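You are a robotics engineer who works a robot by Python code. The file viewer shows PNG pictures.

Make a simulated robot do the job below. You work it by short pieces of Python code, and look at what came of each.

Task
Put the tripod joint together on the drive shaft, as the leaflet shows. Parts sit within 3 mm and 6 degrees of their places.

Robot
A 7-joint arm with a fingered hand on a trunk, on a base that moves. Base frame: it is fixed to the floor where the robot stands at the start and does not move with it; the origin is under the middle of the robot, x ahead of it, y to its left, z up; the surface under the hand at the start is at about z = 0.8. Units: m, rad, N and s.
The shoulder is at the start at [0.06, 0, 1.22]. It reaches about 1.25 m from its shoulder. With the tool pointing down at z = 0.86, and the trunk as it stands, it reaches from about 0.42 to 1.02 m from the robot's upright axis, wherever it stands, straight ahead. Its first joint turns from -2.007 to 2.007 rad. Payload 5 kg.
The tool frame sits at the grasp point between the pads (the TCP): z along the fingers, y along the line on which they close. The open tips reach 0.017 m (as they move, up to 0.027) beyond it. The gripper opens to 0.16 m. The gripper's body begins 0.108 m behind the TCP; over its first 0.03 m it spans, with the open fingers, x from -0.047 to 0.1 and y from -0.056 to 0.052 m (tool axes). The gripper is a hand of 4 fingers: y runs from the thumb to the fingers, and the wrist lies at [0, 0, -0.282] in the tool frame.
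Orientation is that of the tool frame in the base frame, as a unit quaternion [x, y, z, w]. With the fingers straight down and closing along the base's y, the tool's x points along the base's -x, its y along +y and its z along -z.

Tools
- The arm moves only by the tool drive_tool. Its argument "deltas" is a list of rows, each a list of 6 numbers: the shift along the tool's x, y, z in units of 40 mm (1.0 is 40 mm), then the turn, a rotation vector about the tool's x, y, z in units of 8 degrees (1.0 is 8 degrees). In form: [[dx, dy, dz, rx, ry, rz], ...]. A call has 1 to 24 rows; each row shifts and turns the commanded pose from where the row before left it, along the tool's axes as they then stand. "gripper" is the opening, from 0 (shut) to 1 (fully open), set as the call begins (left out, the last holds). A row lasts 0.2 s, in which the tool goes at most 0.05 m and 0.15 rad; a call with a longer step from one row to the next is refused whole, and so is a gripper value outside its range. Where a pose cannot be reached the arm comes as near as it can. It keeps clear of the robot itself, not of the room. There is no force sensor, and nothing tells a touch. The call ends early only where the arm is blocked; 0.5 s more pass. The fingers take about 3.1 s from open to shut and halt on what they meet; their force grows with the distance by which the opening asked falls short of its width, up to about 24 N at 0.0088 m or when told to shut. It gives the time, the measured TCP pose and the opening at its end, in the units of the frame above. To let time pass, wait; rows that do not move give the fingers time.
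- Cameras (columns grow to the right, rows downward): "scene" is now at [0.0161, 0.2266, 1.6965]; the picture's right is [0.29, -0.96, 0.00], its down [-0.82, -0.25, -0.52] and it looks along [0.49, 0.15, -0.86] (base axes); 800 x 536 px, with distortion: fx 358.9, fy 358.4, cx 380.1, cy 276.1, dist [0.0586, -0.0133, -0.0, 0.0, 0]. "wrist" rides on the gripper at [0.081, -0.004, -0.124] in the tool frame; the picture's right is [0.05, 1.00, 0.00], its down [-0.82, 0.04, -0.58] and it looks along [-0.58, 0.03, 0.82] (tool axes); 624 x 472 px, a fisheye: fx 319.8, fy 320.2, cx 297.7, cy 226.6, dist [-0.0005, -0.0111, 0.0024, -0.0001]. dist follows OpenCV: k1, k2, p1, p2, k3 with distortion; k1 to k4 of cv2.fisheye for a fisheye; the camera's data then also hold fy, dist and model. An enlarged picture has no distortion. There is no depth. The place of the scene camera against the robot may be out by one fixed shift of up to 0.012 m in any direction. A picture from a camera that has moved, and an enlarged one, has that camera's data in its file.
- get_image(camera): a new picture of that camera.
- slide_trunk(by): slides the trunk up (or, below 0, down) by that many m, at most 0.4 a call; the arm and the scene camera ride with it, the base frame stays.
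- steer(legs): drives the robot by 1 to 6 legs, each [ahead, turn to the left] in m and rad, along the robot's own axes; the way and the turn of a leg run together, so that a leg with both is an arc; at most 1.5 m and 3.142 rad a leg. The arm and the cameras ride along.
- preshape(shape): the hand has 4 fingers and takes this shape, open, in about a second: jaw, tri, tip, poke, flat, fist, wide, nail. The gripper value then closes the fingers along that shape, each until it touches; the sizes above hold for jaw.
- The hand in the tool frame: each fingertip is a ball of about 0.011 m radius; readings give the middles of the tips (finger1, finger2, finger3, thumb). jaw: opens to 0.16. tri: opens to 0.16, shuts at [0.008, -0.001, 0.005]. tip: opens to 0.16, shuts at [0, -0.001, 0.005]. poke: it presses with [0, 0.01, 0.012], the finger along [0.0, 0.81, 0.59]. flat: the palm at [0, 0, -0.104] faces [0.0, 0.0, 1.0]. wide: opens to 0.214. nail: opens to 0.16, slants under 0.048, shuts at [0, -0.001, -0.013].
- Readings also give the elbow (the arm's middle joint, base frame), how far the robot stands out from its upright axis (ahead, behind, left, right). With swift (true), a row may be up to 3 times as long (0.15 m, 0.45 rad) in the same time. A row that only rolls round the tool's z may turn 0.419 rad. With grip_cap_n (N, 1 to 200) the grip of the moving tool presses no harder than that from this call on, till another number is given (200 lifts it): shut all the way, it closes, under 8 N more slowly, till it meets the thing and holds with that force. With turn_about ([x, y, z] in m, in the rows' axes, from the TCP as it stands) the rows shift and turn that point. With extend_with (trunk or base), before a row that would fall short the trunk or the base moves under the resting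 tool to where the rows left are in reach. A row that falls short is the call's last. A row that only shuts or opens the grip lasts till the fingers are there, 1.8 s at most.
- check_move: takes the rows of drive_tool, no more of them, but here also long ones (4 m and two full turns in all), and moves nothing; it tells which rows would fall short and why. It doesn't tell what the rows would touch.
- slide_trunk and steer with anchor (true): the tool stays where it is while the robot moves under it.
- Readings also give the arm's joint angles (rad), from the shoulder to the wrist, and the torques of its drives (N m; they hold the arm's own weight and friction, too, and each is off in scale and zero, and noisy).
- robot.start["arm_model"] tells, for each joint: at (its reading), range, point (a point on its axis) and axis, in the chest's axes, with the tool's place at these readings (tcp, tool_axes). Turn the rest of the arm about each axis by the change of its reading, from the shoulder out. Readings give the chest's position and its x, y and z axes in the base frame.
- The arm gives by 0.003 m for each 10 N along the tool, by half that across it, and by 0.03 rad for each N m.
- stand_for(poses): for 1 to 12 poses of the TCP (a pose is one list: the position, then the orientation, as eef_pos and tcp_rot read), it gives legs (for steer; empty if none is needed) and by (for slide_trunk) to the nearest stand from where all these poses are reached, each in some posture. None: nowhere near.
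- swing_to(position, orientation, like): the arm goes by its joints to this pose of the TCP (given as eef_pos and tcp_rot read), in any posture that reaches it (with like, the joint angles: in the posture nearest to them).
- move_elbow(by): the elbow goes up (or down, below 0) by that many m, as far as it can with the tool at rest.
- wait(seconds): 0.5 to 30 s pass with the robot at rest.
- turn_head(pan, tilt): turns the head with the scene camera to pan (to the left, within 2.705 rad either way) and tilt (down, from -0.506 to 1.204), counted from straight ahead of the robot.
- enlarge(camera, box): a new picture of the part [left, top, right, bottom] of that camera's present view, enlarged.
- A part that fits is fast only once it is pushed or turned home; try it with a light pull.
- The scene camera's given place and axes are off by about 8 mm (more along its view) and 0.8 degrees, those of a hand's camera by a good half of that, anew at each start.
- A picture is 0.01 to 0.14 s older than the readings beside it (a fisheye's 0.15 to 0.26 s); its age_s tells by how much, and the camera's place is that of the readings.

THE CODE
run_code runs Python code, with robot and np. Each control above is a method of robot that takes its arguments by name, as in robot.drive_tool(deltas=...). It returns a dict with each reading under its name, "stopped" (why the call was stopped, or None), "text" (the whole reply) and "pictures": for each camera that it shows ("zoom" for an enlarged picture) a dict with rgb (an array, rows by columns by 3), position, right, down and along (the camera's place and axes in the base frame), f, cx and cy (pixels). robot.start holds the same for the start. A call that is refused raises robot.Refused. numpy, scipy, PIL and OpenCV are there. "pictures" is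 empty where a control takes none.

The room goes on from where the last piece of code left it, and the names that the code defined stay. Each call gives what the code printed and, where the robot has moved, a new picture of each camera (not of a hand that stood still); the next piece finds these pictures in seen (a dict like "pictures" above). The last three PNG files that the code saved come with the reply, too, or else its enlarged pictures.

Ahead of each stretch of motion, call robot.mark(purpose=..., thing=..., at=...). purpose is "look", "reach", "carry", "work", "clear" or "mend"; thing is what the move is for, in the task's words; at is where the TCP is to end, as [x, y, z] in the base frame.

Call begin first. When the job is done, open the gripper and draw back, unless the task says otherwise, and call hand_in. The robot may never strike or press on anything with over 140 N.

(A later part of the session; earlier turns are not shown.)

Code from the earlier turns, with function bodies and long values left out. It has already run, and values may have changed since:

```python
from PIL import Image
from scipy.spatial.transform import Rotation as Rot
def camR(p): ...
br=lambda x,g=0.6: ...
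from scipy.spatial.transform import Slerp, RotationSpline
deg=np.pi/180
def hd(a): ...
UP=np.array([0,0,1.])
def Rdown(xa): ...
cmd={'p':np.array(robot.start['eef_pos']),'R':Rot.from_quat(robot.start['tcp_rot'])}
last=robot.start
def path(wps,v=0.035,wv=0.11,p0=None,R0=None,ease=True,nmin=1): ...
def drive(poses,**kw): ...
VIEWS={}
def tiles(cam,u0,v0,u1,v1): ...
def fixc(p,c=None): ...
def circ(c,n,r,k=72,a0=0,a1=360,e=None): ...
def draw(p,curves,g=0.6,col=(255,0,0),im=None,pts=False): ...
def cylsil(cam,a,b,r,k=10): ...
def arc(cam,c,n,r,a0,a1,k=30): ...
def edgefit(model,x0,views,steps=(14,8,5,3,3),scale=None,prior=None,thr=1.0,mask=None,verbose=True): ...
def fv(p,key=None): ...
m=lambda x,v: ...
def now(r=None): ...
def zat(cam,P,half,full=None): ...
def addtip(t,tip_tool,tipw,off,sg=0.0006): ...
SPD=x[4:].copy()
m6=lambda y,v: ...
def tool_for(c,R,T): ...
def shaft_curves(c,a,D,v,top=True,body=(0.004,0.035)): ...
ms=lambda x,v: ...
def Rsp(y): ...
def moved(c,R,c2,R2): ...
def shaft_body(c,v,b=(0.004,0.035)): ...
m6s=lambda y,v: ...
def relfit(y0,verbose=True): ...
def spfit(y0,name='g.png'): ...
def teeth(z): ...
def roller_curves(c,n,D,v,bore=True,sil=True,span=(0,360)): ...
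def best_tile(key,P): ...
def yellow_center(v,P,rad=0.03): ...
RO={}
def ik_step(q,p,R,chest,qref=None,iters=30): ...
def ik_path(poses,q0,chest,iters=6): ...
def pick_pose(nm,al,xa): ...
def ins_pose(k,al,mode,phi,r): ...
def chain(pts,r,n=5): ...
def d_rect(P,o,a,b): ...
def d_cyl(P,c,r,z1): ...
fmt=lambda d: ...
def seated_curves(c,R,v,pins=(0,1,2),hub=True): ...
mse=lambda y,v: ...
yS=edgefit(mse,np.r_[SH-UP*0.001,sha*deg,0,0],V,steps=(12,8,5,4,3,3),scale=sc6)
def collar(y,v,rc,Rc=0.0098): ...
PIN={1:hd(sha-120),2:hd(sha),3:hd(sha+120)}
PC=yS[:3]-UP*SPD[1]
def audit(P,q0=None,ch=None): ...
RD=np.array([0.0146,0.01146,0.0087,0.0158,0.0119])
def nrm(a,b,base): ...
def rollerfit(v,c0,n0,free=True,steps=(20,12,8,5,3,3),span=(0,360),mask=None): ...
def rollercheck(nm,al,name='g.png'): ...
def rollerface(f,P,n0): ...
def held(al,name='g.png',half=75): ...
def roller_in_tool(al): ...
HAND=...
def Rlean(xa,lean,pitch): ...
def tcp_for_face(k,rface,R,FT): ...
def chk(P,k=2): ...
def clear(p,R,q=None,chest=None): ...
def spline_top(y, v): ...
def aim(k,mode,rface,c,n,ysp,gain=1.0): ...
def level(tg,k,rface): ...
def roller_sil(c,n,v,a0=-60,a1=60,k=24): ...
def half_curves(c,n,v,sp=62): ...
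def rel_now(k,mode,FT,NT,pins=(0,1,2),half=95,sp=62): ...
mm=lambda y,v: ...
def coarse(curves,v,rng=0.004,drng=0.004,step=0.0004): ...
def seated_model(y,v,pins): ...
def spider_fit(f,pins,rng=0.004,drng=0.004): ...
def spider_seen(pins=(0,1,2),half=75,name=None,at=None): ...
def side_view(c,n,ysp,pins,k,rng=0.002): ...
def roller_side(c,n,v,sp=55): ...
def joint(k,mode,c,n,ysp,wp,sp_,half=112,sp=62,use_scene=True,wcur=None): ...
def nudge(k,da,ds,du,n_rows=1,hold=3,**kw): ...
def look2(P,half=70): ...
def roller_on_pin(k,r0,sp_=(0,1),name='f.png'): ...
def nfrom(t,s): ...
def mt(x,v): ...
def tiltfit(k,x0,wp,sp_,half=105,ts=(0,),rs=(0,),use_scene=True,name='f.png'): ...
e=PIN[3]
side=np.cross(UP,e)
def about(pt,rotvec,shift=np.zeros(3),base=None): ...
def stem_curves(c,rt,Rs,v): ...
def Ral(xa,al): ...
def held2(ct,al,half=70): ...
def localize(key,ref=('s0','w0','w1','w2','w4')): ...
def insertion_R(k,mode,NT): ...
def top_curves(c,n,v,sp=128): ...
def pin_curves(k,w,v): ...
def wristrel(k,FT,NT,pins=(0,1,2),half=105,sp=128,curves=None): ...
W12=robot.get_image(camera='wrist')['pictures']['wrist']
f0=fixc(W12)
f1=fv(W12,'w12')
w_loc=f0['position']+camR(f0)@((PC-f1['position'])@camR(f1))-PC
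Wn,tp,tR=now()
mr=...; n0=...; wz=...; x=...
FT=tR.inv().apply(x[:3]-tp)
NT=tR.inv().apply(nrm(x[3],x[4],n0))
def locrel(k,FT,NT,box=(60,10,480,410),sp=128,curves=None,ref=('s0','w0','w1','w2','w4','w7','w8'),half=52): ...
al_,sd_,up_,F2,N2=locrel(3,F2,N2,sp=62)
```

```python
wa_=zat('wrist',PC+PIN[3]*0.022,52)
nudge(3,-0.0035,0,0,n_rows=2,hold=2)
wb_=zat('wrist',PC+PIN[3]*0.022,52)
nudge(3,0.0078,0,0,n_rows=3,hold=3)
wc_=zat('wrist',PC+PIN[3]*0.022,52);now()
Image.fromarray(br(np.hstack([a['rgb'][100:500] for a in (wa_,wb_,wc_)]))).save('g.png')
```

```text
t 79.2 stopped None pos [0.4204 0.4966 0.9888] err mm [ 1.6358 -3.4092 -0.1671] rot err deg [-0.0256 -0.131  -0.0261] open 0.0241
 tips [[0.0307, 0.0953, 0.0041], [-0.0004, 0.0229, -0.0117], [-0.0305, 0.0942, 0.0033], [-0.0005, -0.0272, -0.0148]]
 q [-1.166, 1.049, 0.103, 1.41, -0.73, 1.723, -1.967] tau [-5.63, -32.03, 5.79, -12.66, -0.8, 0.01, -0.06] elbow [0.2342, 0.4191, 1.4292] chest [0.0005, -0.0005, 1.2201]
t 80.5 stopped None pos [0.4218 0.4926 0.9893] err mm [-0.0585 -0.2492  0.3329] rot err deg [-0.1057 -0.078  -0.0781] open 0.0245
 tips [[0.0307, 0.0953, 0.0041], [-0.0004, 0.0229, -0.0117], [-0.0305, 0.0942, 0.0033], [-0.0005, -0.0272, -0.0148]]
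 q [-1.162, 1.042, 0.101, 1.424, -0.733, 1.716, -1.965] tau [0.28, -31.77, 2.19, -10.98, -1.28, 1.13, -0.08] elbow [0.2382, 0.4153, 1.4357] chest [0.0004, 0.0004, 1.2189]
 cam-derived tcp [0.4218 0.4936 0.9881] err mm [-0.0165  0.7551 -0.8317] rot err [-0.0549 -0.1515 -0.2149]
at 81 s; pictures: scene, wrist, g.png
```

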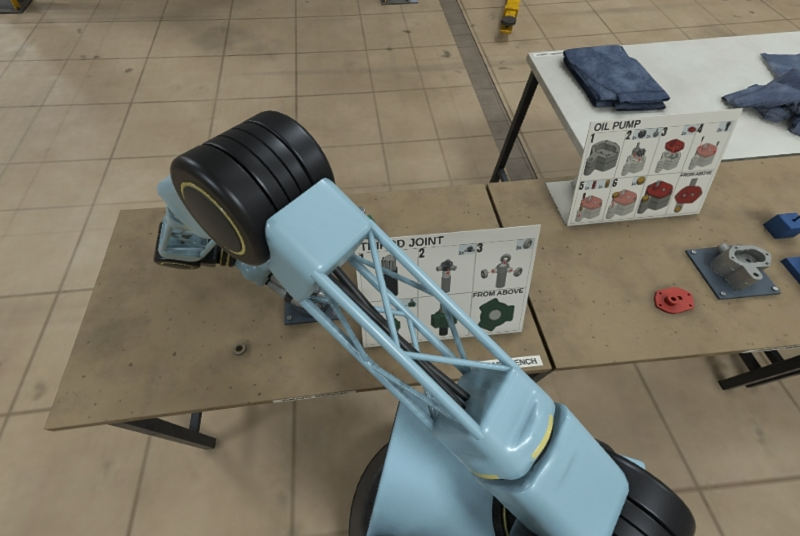

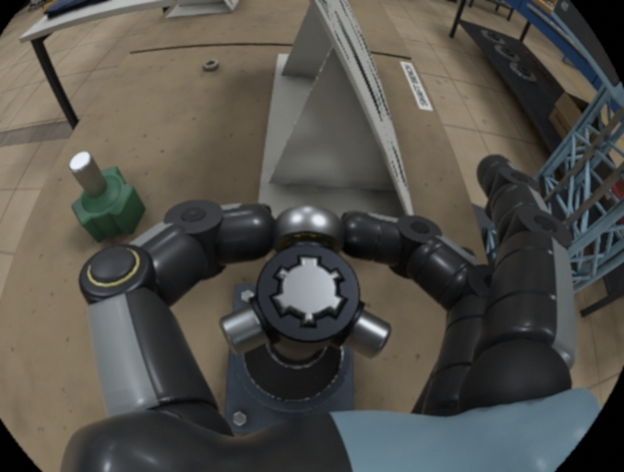

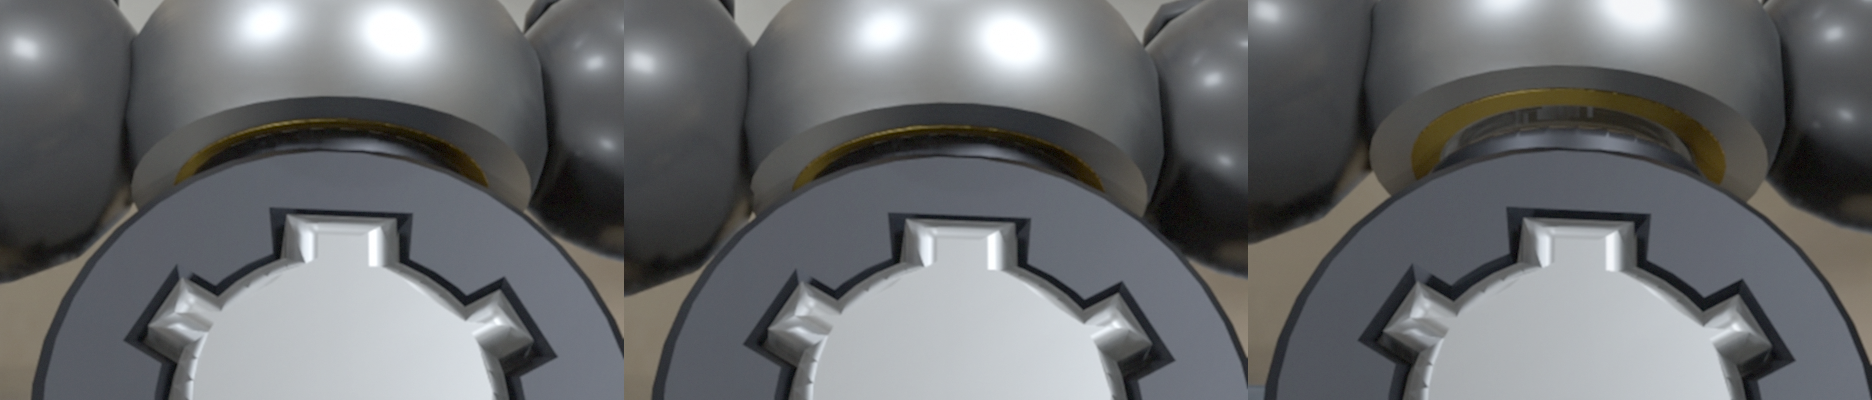

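```python
nudge(3,-0.0038,0,0,n_rows=2,hold=1)
robot.mark(purpose='clear',thing='first roller',at=[float(a) for a in cmd['p']+UP*0.06])
p0=cmd['p'].copy();R0=cmd['R']
P=[(p0,R0),(p0+e*0.0005,R0),(p0+e*0.001,R0),(p0+e*0.001,R0)]+[(p0+e*0.002+UP*d,R0) for d in (0.006,0.02,0.04,0.055,0.06,0.06,0.06)]
r=drive(P,gripper=0.28,grip_cap_n=200)
MOUNTED=[3]
W13,tp,tR=now()
wz=zat('wrist',PC+e*0.012,60,W13);f=fixc(wz)
Image.fromarray(br(wz['rgb'])).save('g.png')
```

```text
t 81.2 stopped None pos [0.4197 0.4954 0.9881] err mm [-0.651  -0.9374 -0.8671] rot err deg [-0.0256 -0.131  -0.0261] open 0.0245
 tips [[0.0307, 0.0953, 0.0041], [-0.0004, 0.0229, -0.0117], [-0.0305, 0.0942, 0.0033], [-0.0005, -0.0272, -0.0148]]
 q [-1.164, 1.045, 0.103, 1.415, -0.731, 1.719, -1.967] tau [-1.02, -31.55, 2.81, -11.15, -1.17, 1.07, -0.25] elbow [0.2349, 0.4189, 1.435] chest [0.0004, 0.0003, 1.2189]
t 84.6 stopped None pos [0.4208 0.4957 1.05  ] err mm [-0.3444  1.1985  1.0329] rot err deg [-0.1057 -0.078  -0.0781] open 0.0429
 tips [[0.0303, 0.1238, -0.0141], [-0.0006, 0.032, -0.0118], [-0.0295, 0.1249, -0.0143], [-0.0005, -0.0359, -0.0141]]
 q [-1.161, 0.956, 0.11, 1.443, -0.733, 1.77, -2.005] tau [0.54, -31.53, 2.16, -11.5, -1.28, 1.16, -0.02] elbow [0.2253, 0.3989, 1.4727] chest [0.0005, 0.0004, 1.2189]
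 cam-derived tcp [0.4207 0.4959 1.0496] err mm [-0.4399  1.4192  0.6331] rot err [-0.0915 -0.1852 -0.2228]
at 85 s; pictures: scene, wrist, g.png
```

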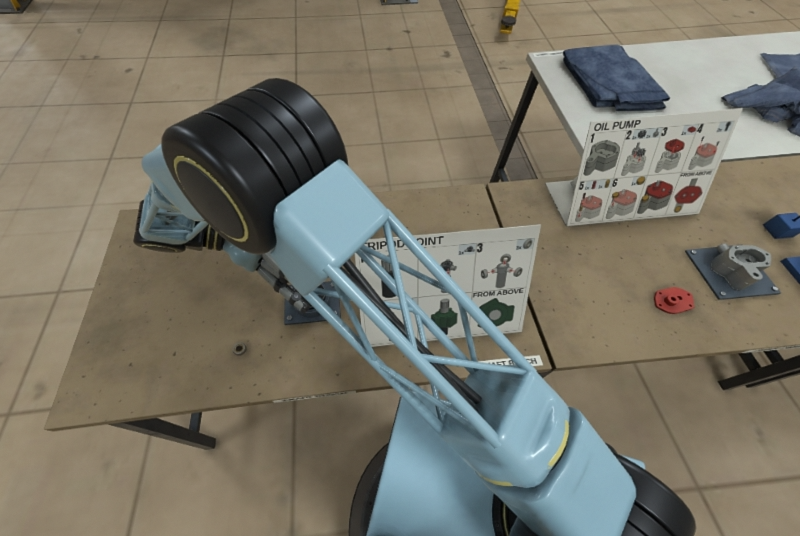

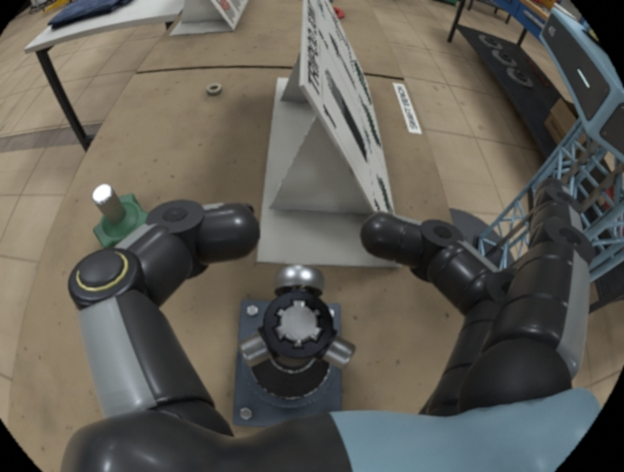

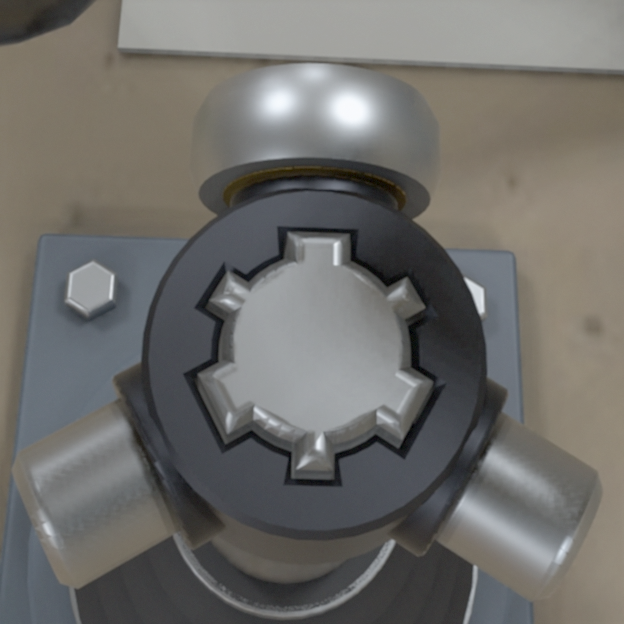

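```python
HAND=HAND[:-1]  # no roller in the hand model
RB=Rdown(272);hovB=np.r_[RO['B'][:2],0.828]
Rm=Slerp([0,1],Rot.concatenate([cmd['R'],RB]))
P=path([(np.array([0.37,0.565,1.085]),Rm(0.3)),(np.array([0.26,0.645,1.02]),Rm(0.72)),(np.array([0.231,0.657,0.91]),Rm(0.97)),(hovB,RB)],v=0.04,wv=0.125)
audit(P);print([int(1e3*min(clear(p,R)['shaft'],clear(p,R)['pins'])) for p,R in P]);print(len(P),chk(P))
```

```text
rows 14 min clear leaf 101 strut 295 table 15 shaft 46 pins 45 hous 218 ik err 0.0 q end [-1.17  0.92  0.2   1.73 -0.32  0.52 -1.6 ] max|q| [1.19 0.93 0.24 1.74 0.7  1.75 2.01]
[45, 60, 73, 83, 94, 107, 118, 122, 121, 118, 115, 98, 88, 85]
14 every row is in reach
at 85 s; pictures: scene, wrist
```

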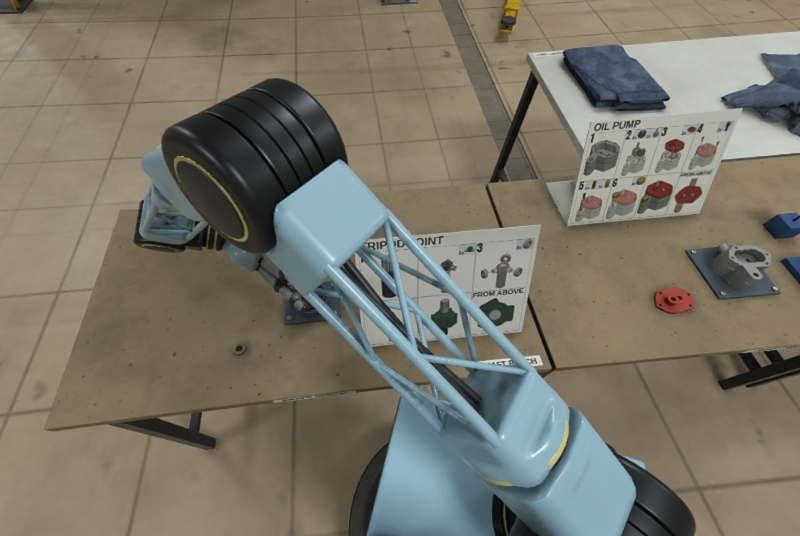

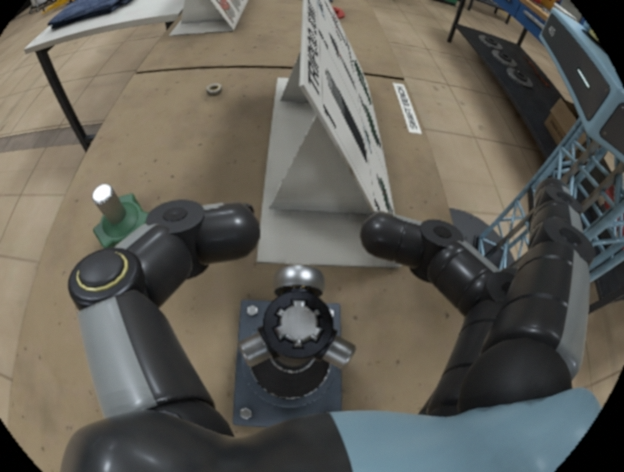

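```python
robot.mark(purpose='reach',thing='second roller',at=[float(hovB[0]),float(hovB[1]),0.80])
r=drive(P+[P[-1]]*3)
def table_roller(nm):
    Wn,tp,tR=now();f=fixc(zat('wrist',RO[nm],55,Wn))
    P=RO[nm]+coarse(roller_curves(RO[nm],UP,RD,f,bore=False),f,0.006,0.004,0.0005)
    c,n,cv_=rollerfit(f,P,UP,steps=(6,5,3,3));print('roller',c,n,'in tool',tR.inv().apply(c-tp)*1e3)
    Image.fromarray(draw(f,cv_[0])).save('g.png');return c,tp,tR
c,tp,tR=table_roller('B')
```

```text
t 88.4 stopped None pos [0.2301 0.6571 0.8268] err mm [ 1.2944 -1.271  -1.2   ] rot err deg [-0.0796 -0.0824  0.1068] open 0.0429
 tips [[0.0303, 0.1238, -0.0141], [-0.0006, 0.032, -0.0118], [-0.0295, 0.1249, -0.0143], [-0.0005, -0.0359, -0.0141]]
 q [-1.133, 0.929, 0.251, 1.731, -0.405, 0.534, -1.538] tau [-1.04, -29.73, 5.17, -9.53, -0.38, -0.16, 0.04] elbow [0.2316, 0.3876, 1.4881] chest [0.0002, -0.0002, 1.2206]
 cam-derived tcp [0.2303 0.6587 0.8262] err mm [ 1.503   0.3619 -1.7693] rot err [-0.0438 -0.0635 -0.1434]
fit: [(115, 120, 0.58)]
roller [0.2283 0.659  0.8078] [-0.0032 -0.0003  1.    ] in tool [-0.3595  1.9779 18.3802]
at 88 s; pictures: scene, wrist, g.png
```

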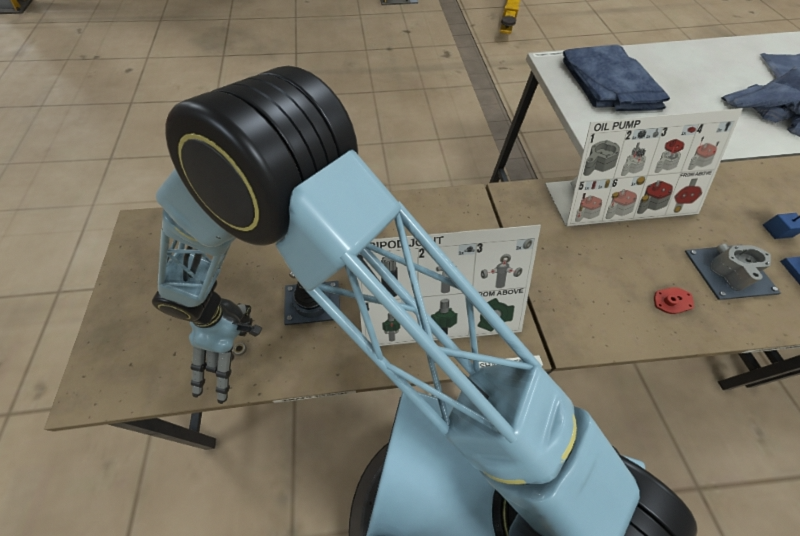

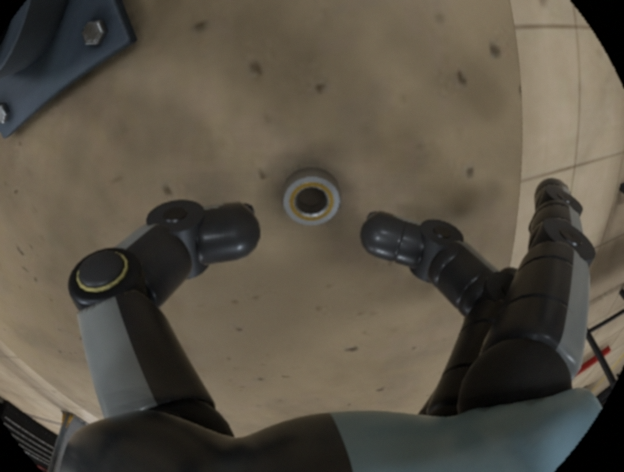

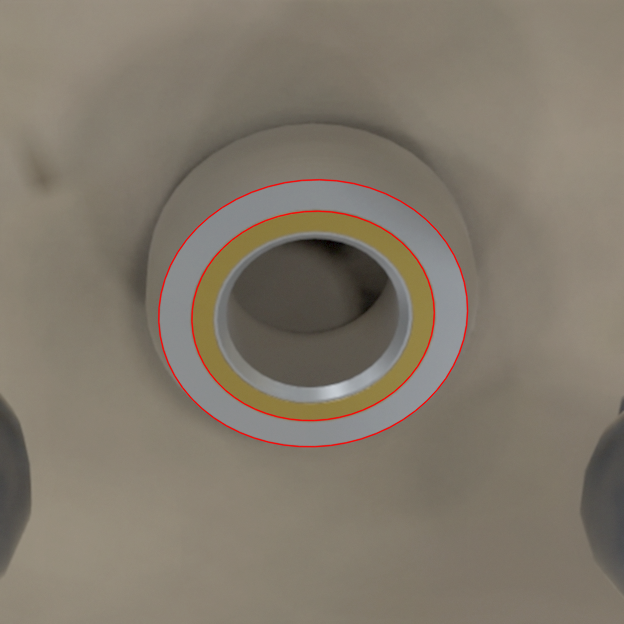

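```python
d=c-(tp+tR.apply([0,-0.0008,-0.0112]));tg=(cmd['p']+d,cmd['R'])
r=drive(path([tg],v=0.013)+[tg]*3)
c,tp,tR=table_roller('B')
```

```text
t 89.9 stopped None pos [0.2261 0.6581 0.7985] err mm [ 0.0497 -0.5177  0.0835] rot err deg [0.     0.     0.1068] open 0.0433
 tips [[0.0303, 0.1238, -0.0141], [-0.0006, 0.032, -0.0118], [-0.0295, 0.1249, -0.0143], [-0.0005, -0.0359, -0.0141]]
 q [-1.147, 0.976, 0.239, 1.717, -0.419, 0.501, -1.524] tau [0.77, -28.05, 5.12, -8.46, -0.39, -0.36, -0.1] elbow [0.2285, 0.3997, 1.4683] chest [0.0001, -0.0005, 1.2207]
 cam-derived tcp [0.2256 0.6586 0.7991] err mm [-0.4189 -0.0348  0.7094] rot err [0.0819 0.0825 0.0415]
fit: [(107, 120, 0.38)]
roller [0.2275 0.6594 0.8101] [-0.0007 -0.0024  1.    ] in tool [ -0.7901  -1.8672 -11.0247]
at 90 s; pictures: scene, wrist, g.png
```

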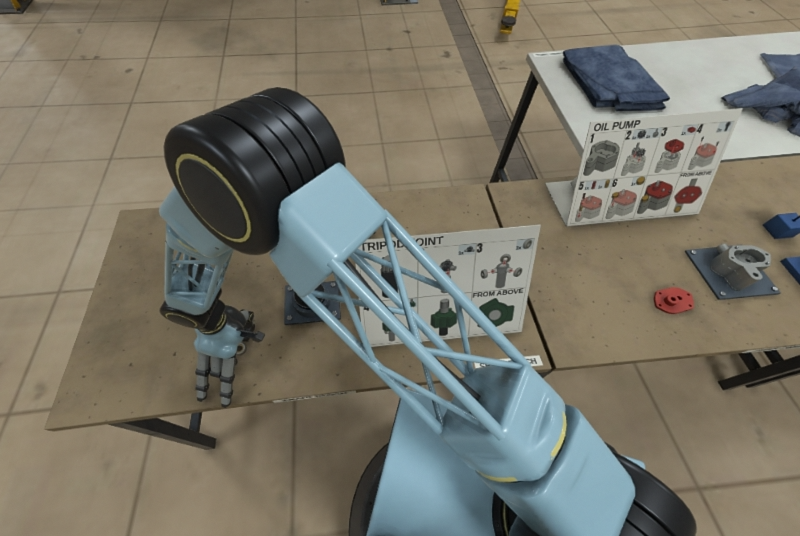

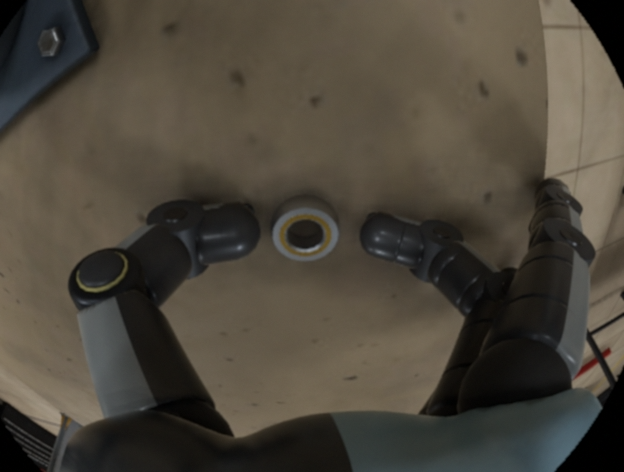

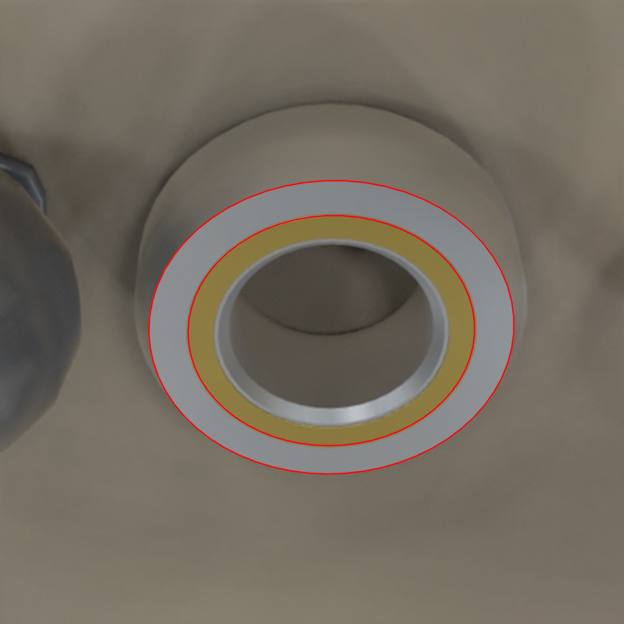

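```python
tg=(cmd['p']+cmd['R'].apply([-0.0007,-0.0003,0.0003]),cmd['R'])
r=drive([tg]*2,gripper=0.0,grip_cap_n=5)
if r['opening']>0.029: r=drive([tg])
c,n,tp,tR,f=held2(np.array([0,-0.001,-0.005]),0)
if 0.024<r['opening']<0.029:
    robot.mark(purpose='carry',thing='second roller',at=[0.378,0.5366,0.993])
    p0=cmd['p'].copy()
    r=drive([(p0+UP*d,cmd['R']) for d in (0.005,0.013,0.021,0.029,0.037)])
    c,n,tp,tR,f=held2(np.array([0,-0.001,-0.004]),0)
```

```text
t 90.8 stopped None pos [0.2275 0.659  0.7981] err mm [ 1.1743 -0.3277 -0.0165] rot err deg [ 0.0028 -0.162   0.1068] open 0.0309
 tips [[0.0303, 0.1238, -0.0141], [-0.0001, 0.0239, -0.0118], [-0.0295, 0.1249, -0.0143], [-0.0005, -0.028, -0.0143]]
 q [-1.147, 0.976, 0.237, 1.716, -0.421, 0.501, -1.524] tau [-0.56, -27.5, 5.62, -7.95, -0.2, -0.33, 0.0] elbow [0.2285, 0.3997, 1.4683] chest [0.0002, -0.0004, 1.2206]
t 91.5 stopped None pos [0.2266 0.6586 0.7983] err mm [ 0.2743 -0.7277  0.1835] rot err deg [-0.0909  0.5657 -0.0552] open 0.0283
 tips [[0.0297, 0.1175, -0.0091], [0.0006, 0.0233, -0.0127], [-0.0299, 0.1169, -0.009], [0.0, -0.0285, -0.0151]]
 q [-1.134, 0.977, 0.25, 1.714, -0.415, 0.506, -1.532] tau [2.72, -28.89, 3.45, -9.86, -0.93, 0.01, -0.05] elbow [0.2335, 0.4005, 1.4689] chest [0.0001, -0.0004, 1.2207]
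 cam-derived tcp [0.2265 0.6594 0.7985] err mm [0.1458 0.0366 0.3626] rot err [-0.1558  0.7379  0.0713]
fit: [(113, 120, 0.48)]
face [0.2278 0.6594 0.8105] [0.0271 0.0082 0.9996] centre in tool [ 0.0284 -1.0943 -6.0425] alpha -0.2818373089248139 side tilt -0.8258210761593314
t 93.6 stopped None pos [0.2263 0.6588 0.8338] err mm [-0.0257 -0.5277 -1.3165] rot err deg [-0.162  -0.0028  0.1068] open 0.0254
 tips [[0.03, 0.099, 0.0025], [0.0006, 0.0233, -0.0127], [-0.0305, 0.1009, 0.0015], [0.0002, -0.0272, -0.0138]]
 q [-1.129, 0.918, 0.262, 1.735, -0.412, 0.543, -1.531] tau [-0.15, -29.47, 6.43, -10.69, -0.06, 0.0, 0.02] elbow [0.2279, 0.3847, 1.4892] chest [0.0002, -0.0002, 1.2206]
 cam-derived tcp [0.2275 0.6581 0.8324] err mm [ 1.2142 -1.2433 -2.7571] rot err [-0.1006  0.0122  0.0724]
fit: [(110, 120, 0.51)]
face [0.2289 0.6584 0.8421] [0.0824 0.01   0.9966] centre in tool [-0.2214 -0.8626 -3.7966] alpha -0.3021252138227432 side tilt -4.725519275529182
at 94 s; pictures: scene, wrist, g.png
```

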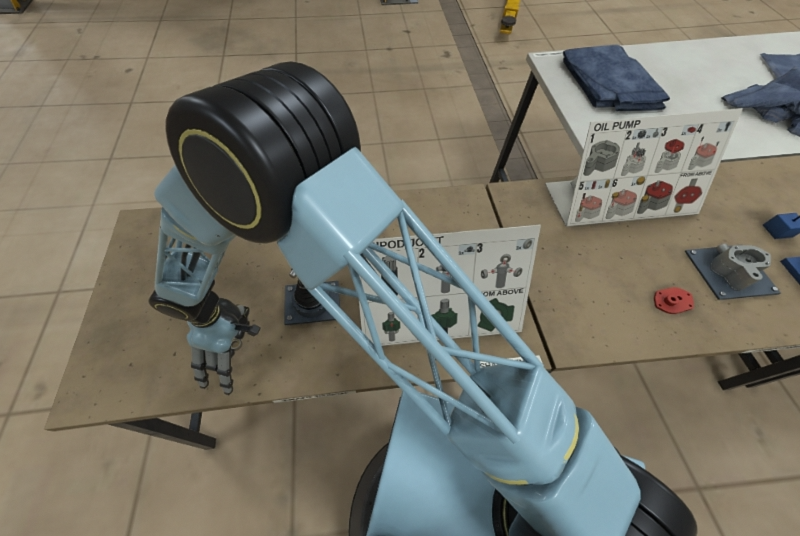

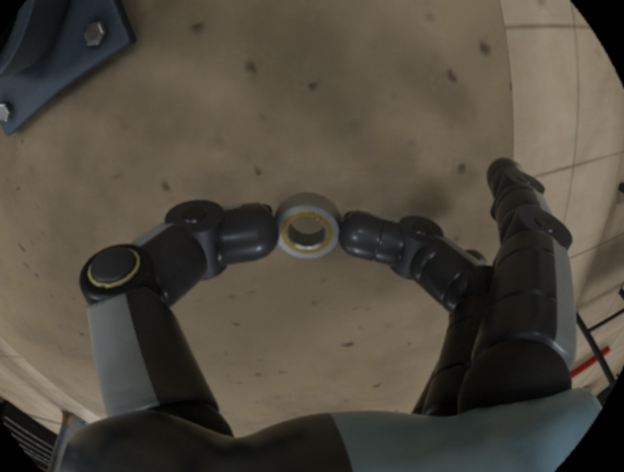

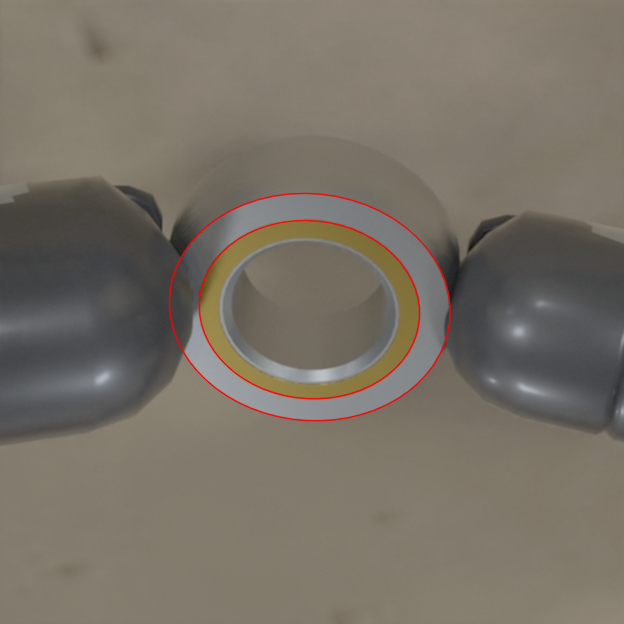

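```python
FT=tR.inv().apply(c-tp);NT=tR.inv().apply(n)
R2=insertion_R(2,1,NT);print(R2.as_matrix())
pre=tcp_for_face(2,0.058,R2,FT)+np.array([0.001,0,0.003]);print(pre)
wps=[(np.array([0.232,0.655,0.90]),Rlean(280,173,10)),(np.array([0.26,0.61,0.985]),Rlean(312,173,45)),(pre+PIN[2]*0.03+np.array([0,0.008,0.004]),Rlean(348,173,80)),(pre,R2)]
P=path(wps,v=0.03,wv=0.125)
Q=audit(P);print([int(1e3*min(clear(p,R)['shaft'],clear(p,R)['pins'])) for p,R in P]);print(len(P),chk(P+[(pre-PIN[2]*0.028,R2)]))
print(fmt(clear(pre-PIN[2]*0.026,R2)))
```

```text
[[ 0.0053 -0.0332  0.9994]
 [-0.0002 -0.9994 -0.0332]
 [ 1.      0.     -0.0053]]
[0.3596 0.5383 0.9963]
rows 20 min clear leaf 53 strut 242 table 31 shaft 29 pins 16 hous 265 ik err 0.0 q end [-1.58  1.01 -0.05  2.   -1.55  1.52 -1.7 ] max|q| [1.59 1.01 0.25 2.   1.55 1.52 1.74]
[93, 105, 118, 131, 135, 134, 134, 133, 129, 124, 118, 110, 98, 86, 74, 61, 48, 34, 21, 16]
20 every row is in reach
leaf 31 strut 229 table 128 shaft 6 pins 2 hous 240
at 94 s; pictures: scene, wrist
```

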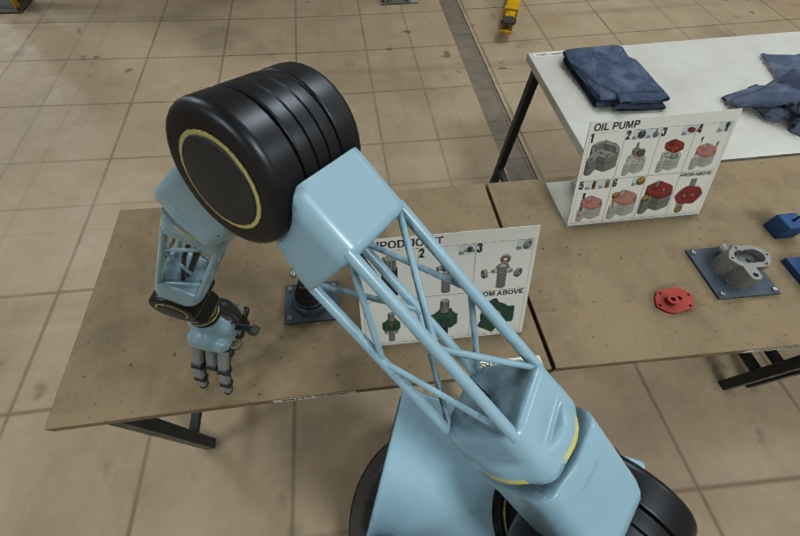

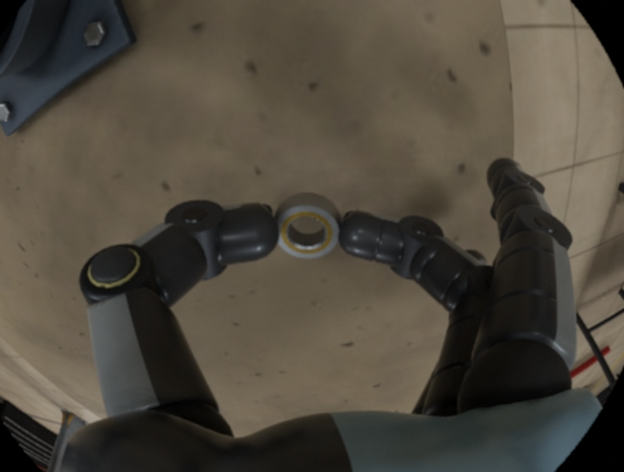

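```python
r=drive(P+[P[-1]]*3)
def full_curves(c,n,v,sp=180):
    return [circ(c,n,RD[1],60,-180,180,e=UP),circ(c,n,RD[0],60,-180,180,e=UP)]
al_,sd_,up_,F2,N2=locrel(2,FT,NT,box=(60,60,560,410),curves=full_curves)
```

```text
t 99.1 stopped None pos [0.3597 0.5375 0.9943] err mm [ 0.0782 -0.8204 -2.0057] rot err deg [-0.2507 -0.1359 -0.1224] open 0.0257
 tips [[0.03, 0.099, 0.0025], [-0.0004, 0.022, -0.0118], [-0.0305, 0.1009, 0.0015], [-0.0001, -0.0258, -0.0144]]
 q [-1.698, 1.026, -0.183, 2.002, -1.485, 1.421, -1.707] tau [0.42, -26.34, -2.01, -4.2, -0.76, 1.57, -0.08] elbow [0.0102, 0.4459, 1.4426] chest [-0.0006, 0.0008, 1.2191]
 cam-derived tcp [0.359  0.5383 0.994 ] err mm [-0.6101  0.0009 -2.2632] rot err [-0.0882 -0.1774 -0.0722]
wt 48 spots, rms mm 0.18144393997127062 dv [-1.5007  2.3065 -0.9598 -0.261   0.0367  1.1405]
fit: [(98, 120, 0.44)]
REL face: along 59.64 side -1.23 up -0.67 mm; tilt side -0.29 up 2.12 | in tool [-0.1698 -1.3132 -9.5017] moved [0.0829 0.0396 0.2245] shift [ 2.1012 -1.4483  1.4583]
at 99 s; pictures: scene, wrist, f.png
```

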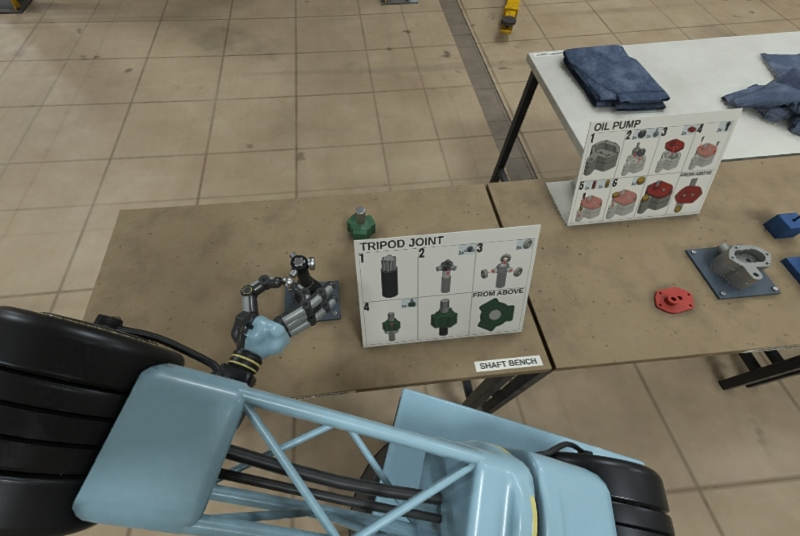

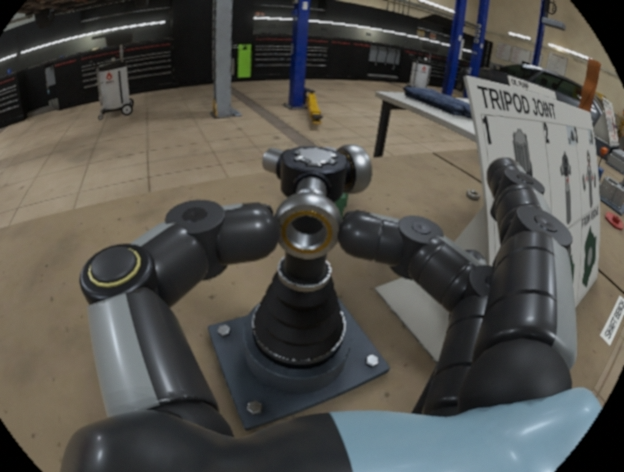

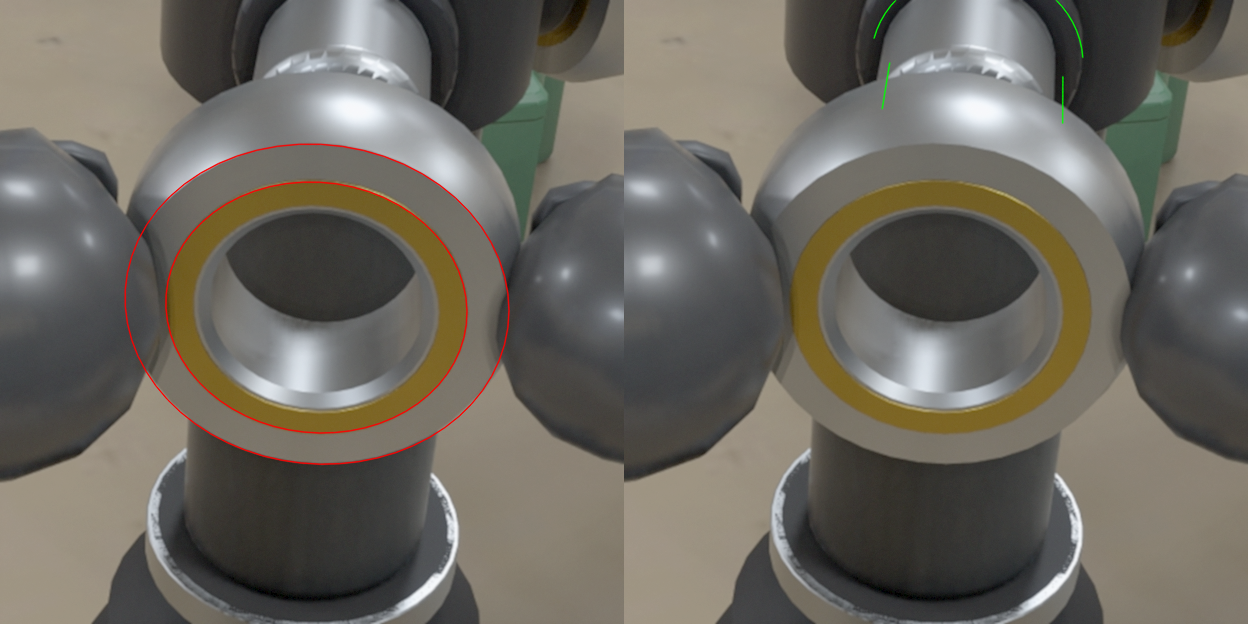

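```python
def hub_pin(y,v,k,others=(),pinspan=(0.0235,0.032),far=(120,240),near=None,tip=True):
    c=y[:3];R=Rot.from_rotvec([0,0,y[3]]);cam=v['position'];a=c-UP*SPD[1];out=[arc(cam,c-UP*0.0006,UP,SPD[0],far[0],far[1],36)]
    for kk in (k,)+tuple(others):
        e=R.apply(hd({2:0,3:120,1:240}[kk]));sp=pinspan if kk==k else (0.026,0.0326)
        out+=cylsil(cam,a+e*sp[0],a+e*sp[1],SPD[2],14)
        if kk!=k or tip: out.append(arc(cam,a+e*SPD[3],e,SPD[2]-0.001,*((-50,50) if e@(cam-a-e*SPD[3])<0 else (130,230)),12))
    out.append(circ(c+UP*0.0013,UP,0.0092,2,0,1))
    return out[:-1]
def joint2(k,FT,NT,wspec,sspec,w0,wcur=full_curves,scur=None,use_scene=True,name=('f.png','g.png')):
    Wn,tp,tR=now();c0=tp+tR.apply(FT);n0=tR.apply(NT)
    wr=fixc(zat('wrist',c0,52,Wn));ws=fixc(zat('wrist',PC+w0+PIN[k]*0.005,58,Wn));sv=fixc(zat('scene',PC+PIN[k]*0.02,30))
    wr['tag']='wr';ws['tag']='ws';sv['tag']='s'
    scur=scur or (lambda c,n,v:[circ(c,n,RD[1],40,-180,180,e=UP),circ(c,n,RD[0],24,-60,60,e=UP),circ(c-n*RD[4],n,RD[0],20,-45,45,e=UP)])
    def mj(x,v):
        cc=x[:3];nn=nrm(x[3],x[4],n0);y=x[8:12].copy()
        if v['tag']=='wr': return wcur(cc+x[5:8],nn,v)
        if v['tag']=='ws': y[:3]+=x[5:8];return hub_pin(y,v,k,**wspec)
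        return hub_pin(y,v,k,**sspec)+scur(cc,nn,v)
    y0=yS[:4]+[0,0.0001,0.0004,0];x0=np.r_[c0-w0,0,0,w0,y0]
    V=[wr,ws]+([sv] if use_scene else [])
    x=edgefit(mj,x0,V,steps=(12,9,6,4,3,3),scale=np.r_[[.001]*3,.05,.05,[.001]*6,0.05],prior=lambda x:np.r_[x[3:5]/0.02,(x[5:8]-w0)/0.0006,(x[8:11]-y0[:3])/0.0004,(x[11]-y0[3])/0.01])
    print('wrist shift',x[5:8]*1e3,'spider',(x[8:11]-yS[:3])*1e3,'yaw',(x[11]-yS[3])/deg)
    Image.fromarray(np.hstack([draw(wr,mj(x,wr)),draw(ws,mj(x,ws))])).save(name[0]);Image.fromarray(draw(sv,mj(x,sv))).save(name[1])
    e=Rot.from_rotvec([0,0,x[11]]).apply(hd({2:0,3:120,1:240}[k]));side=np.cross(UP,e);nn=nrm(x[3],x[4],n0);pc=x[8:11]-UP*SPD[1]
    for nm,rel in (('outer',x[:3]-pc),('inner',x[:3]-nn*RD[4]-pc)): print(nm,'face: along %.2f side %.2f up %.2f'%(rel@e*1e3,rel@side*1e3,rel[2]*1e3))
    print('tilt side %.2f up %.2f deg'%(np.arcsin(nn@side)/deg,np.arcsin(nn[2])/deg),'in tool',tR.inv().apply(x[:3]+x[5:8]-tp)*1e3)
    return rel@e,rel@side,rel[2],nn,e,tR.inv().apply(x[:3]+x[5:8]-tp),tR.inv().apply(nn),x
WS2=dict(others=(1,),pinspan=(0.023,0.030),tip=False);SS2=dict(others=(1,),pinspan=(0.023,0.0315),tip=False)
w0=np.array([0.0021,-0.00145,0.00146])
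al_,sd_,up_,nn,e2,F2,N2,xj=joint2(2,F2,N2,WS2,SS2,w0)
```

```text
cam-derived tcp [0.359  0.5383 0.994 ] err mm [-0.6101  0.0009 -2.2632] rot err [-0.0882 -0.1774 -0.0722]
fit: [(97, 120, 0.56), (76, 104, 0.28), (160, 188, 0.24)]
wrist shift [ 2.1519 -1.1856  1.7225] spider [-0.2967  0.4467  0.5451] yaw -0.39986751486288297
outer face: along 58.23 side -0.09 up -2.25
inner face: along 46.35 side -0.16 up -2.89
tilt side 0.31 up 3.07 deg in tool [-0.9356 -1.1699 -8.4249]
at 99 s; pictures: f.png, g.png
```

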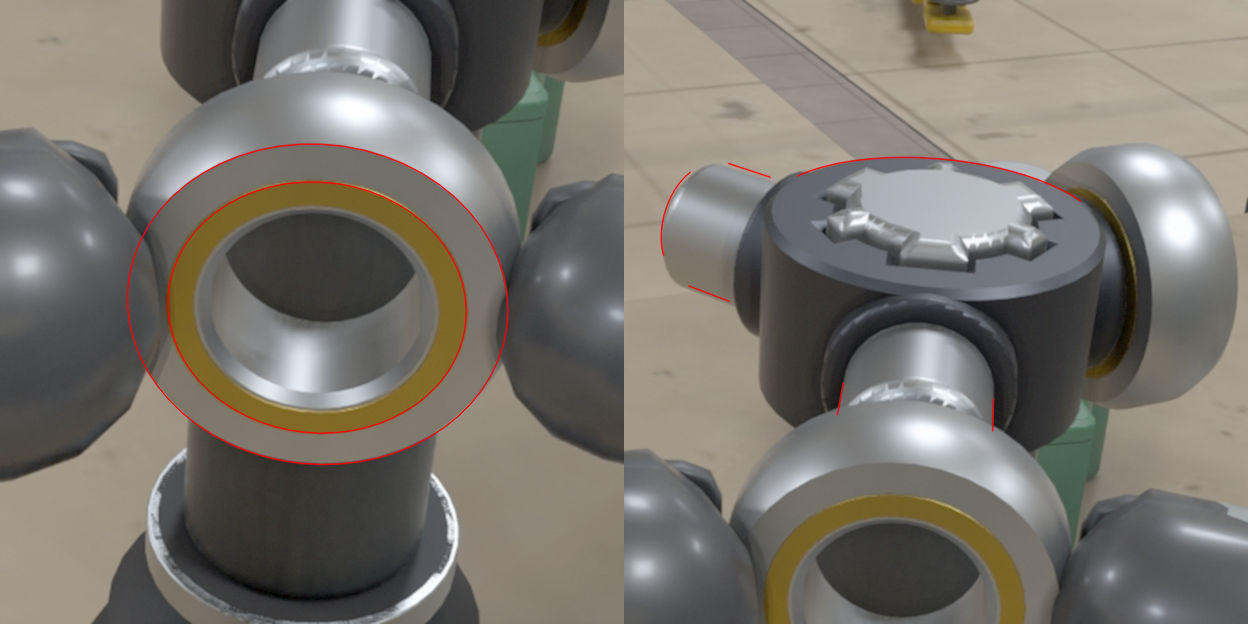

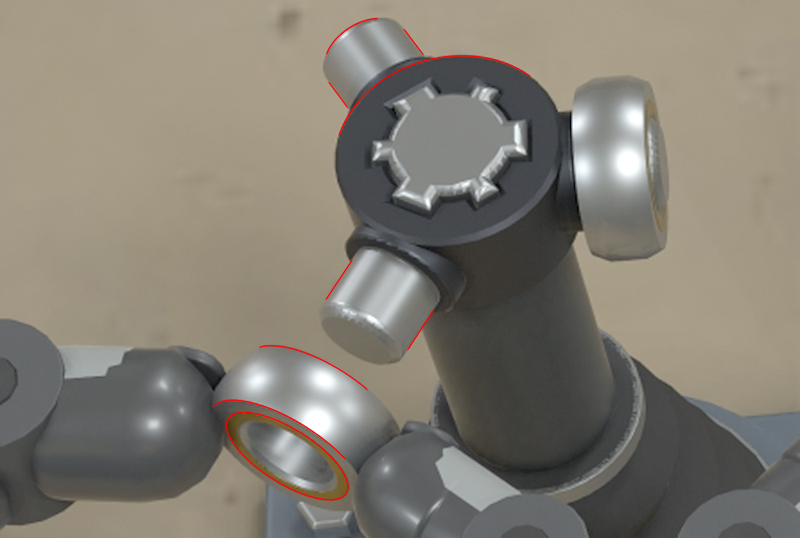

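```python
side2=np.cross(UP,e2)
ci=cmd['p']+cmd['R'].apply(F2-N2*RD[4])
rv=side2*1.8*deg;print(Rot.from_rotvec(rv).apply(nn))
tg=about(ci,rv,-e2*0.0085+UP*0.0020+side2*0.0001)
r=drive(path([tg],nmin=3,ease=False)+[tg]*3)
def collar_arc(y,v,k,sp=75):
    e=Rot.from_rotvec([0,0,y[3]]).apply(hd({2:0,3:120,1:240}[k]));return circ(y[:3]-UP*SPD[1]+e*0.0211,e,SPD[2],24,-sp,sp,e=UP)
_hub=hub_pin
def hub_pin(y,v,k,root=0,nearhub=0,**kw):
    out=_hub(y,v,k,**kw)
    if root: out.append(collar_arc(y,v,k,root))
    if nearhub: out.append(arc(v['position'],y[:3]-UP*0.0008,UP,SPD[0],-nearhub,nearhub,24))
    return out
WS2=dict(others=(1,),pinspan=(0.022,0.025),tip=False,root=70,far=(130,230));SS2=dict(others=(1,),pinspan=(0.0225,0.031),tip=False,root=60,far=(100,260))
al_,sd_,up_,F3,N3=locrel(2,F2,N2,box=(60,60,560,410),curves=full_curves)
Wn,tp,tR=now();f0=fixc(Wn);f1=fv(Wn,'wt');w0=f0['position']+camR(f0)@((PC-f1['position'])@camR(f1))-PC
al_,sd_,up_,nn,e2,F2,N2,xj=joint2(2,F3,N3,WS2,SS2,w0)
```

```text
[-0.9929  0.117   0.0222]
t 100.3 stopped None pos [0.3681 0.5379 0.9983] err mm [0.1015 0.713  0.1012] rot err deg [ 0.0203 -0.2153 -0.0424] open 0.0257
 tips [[0.03, 0.099, 0.0025], [-0.0004, 0.022, -0.0118], [-0.0305, 0.1009, 0.0015], [-0.0001, -0.0258, -0.0144]]
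 q [-1.698, 1.04, -0.201, 1.997, -1.496, 1.436, -1.698] tau [-0.17, -26.72, -3.1, -5.45, -0.66, 1.77, -0.05] elbow [0.0121, 0.4492, 1.4377] chest [-0.0006, 0.0007, 1.2191]
 cam-derived tcp [0.3671 0.5364 0.9973] err mm [-0.8715 -0.7417 -0.8997] rot err [ 0.1185 -0.2068 -0.096 ]
wt 43 spots, rms mm 0.19630435911695057 dv [-1.8948  2.6976 -0.1983 -0.7235  0.2762  0.8048]
fit: [(103, 120, 0.42)]
REL face: along 50.94 side -0.66 up 1.37 mm; tilt side -0.22 up 0.36 | in tool [-0.1811 -1.309  -9.4948] moved [ 0.7546 -0.1391 -1.0699] shift [ 1.6625 -1.7567  2.3609]
 cam-derived tcp [0.3671 0.5364 0.9973] err mm [-0.8715 -0.7417 -0.8997] rot err [ 0.1185 -0.2068 -0.096 ]
 cam-derived tcp [0.3671 0.5364 0.9973] err mm [-0.8715 -0.7417 -0.8997] rot err [ 0.1185 -0.2068 -0.096 ]
fit: [(103, 120, 0.52), (77, 128, 0.9), (176, 212, 0.19)]
wrist shift [ 0.6717 -1.5581  2.7845] spider [-0.4602  0.4189  0.721 ] yaw -0.409789402827179
outer face: along 49.39 side 0.14 up 0.20
inner face: along 37.49 side 0.05 up 0.12
tilt side 0.42 up 0.40 deg in tool [-0.2113 -1.3    -9.4528]
at 100 s; pictures: scene, wrist, f.png, g.png
```

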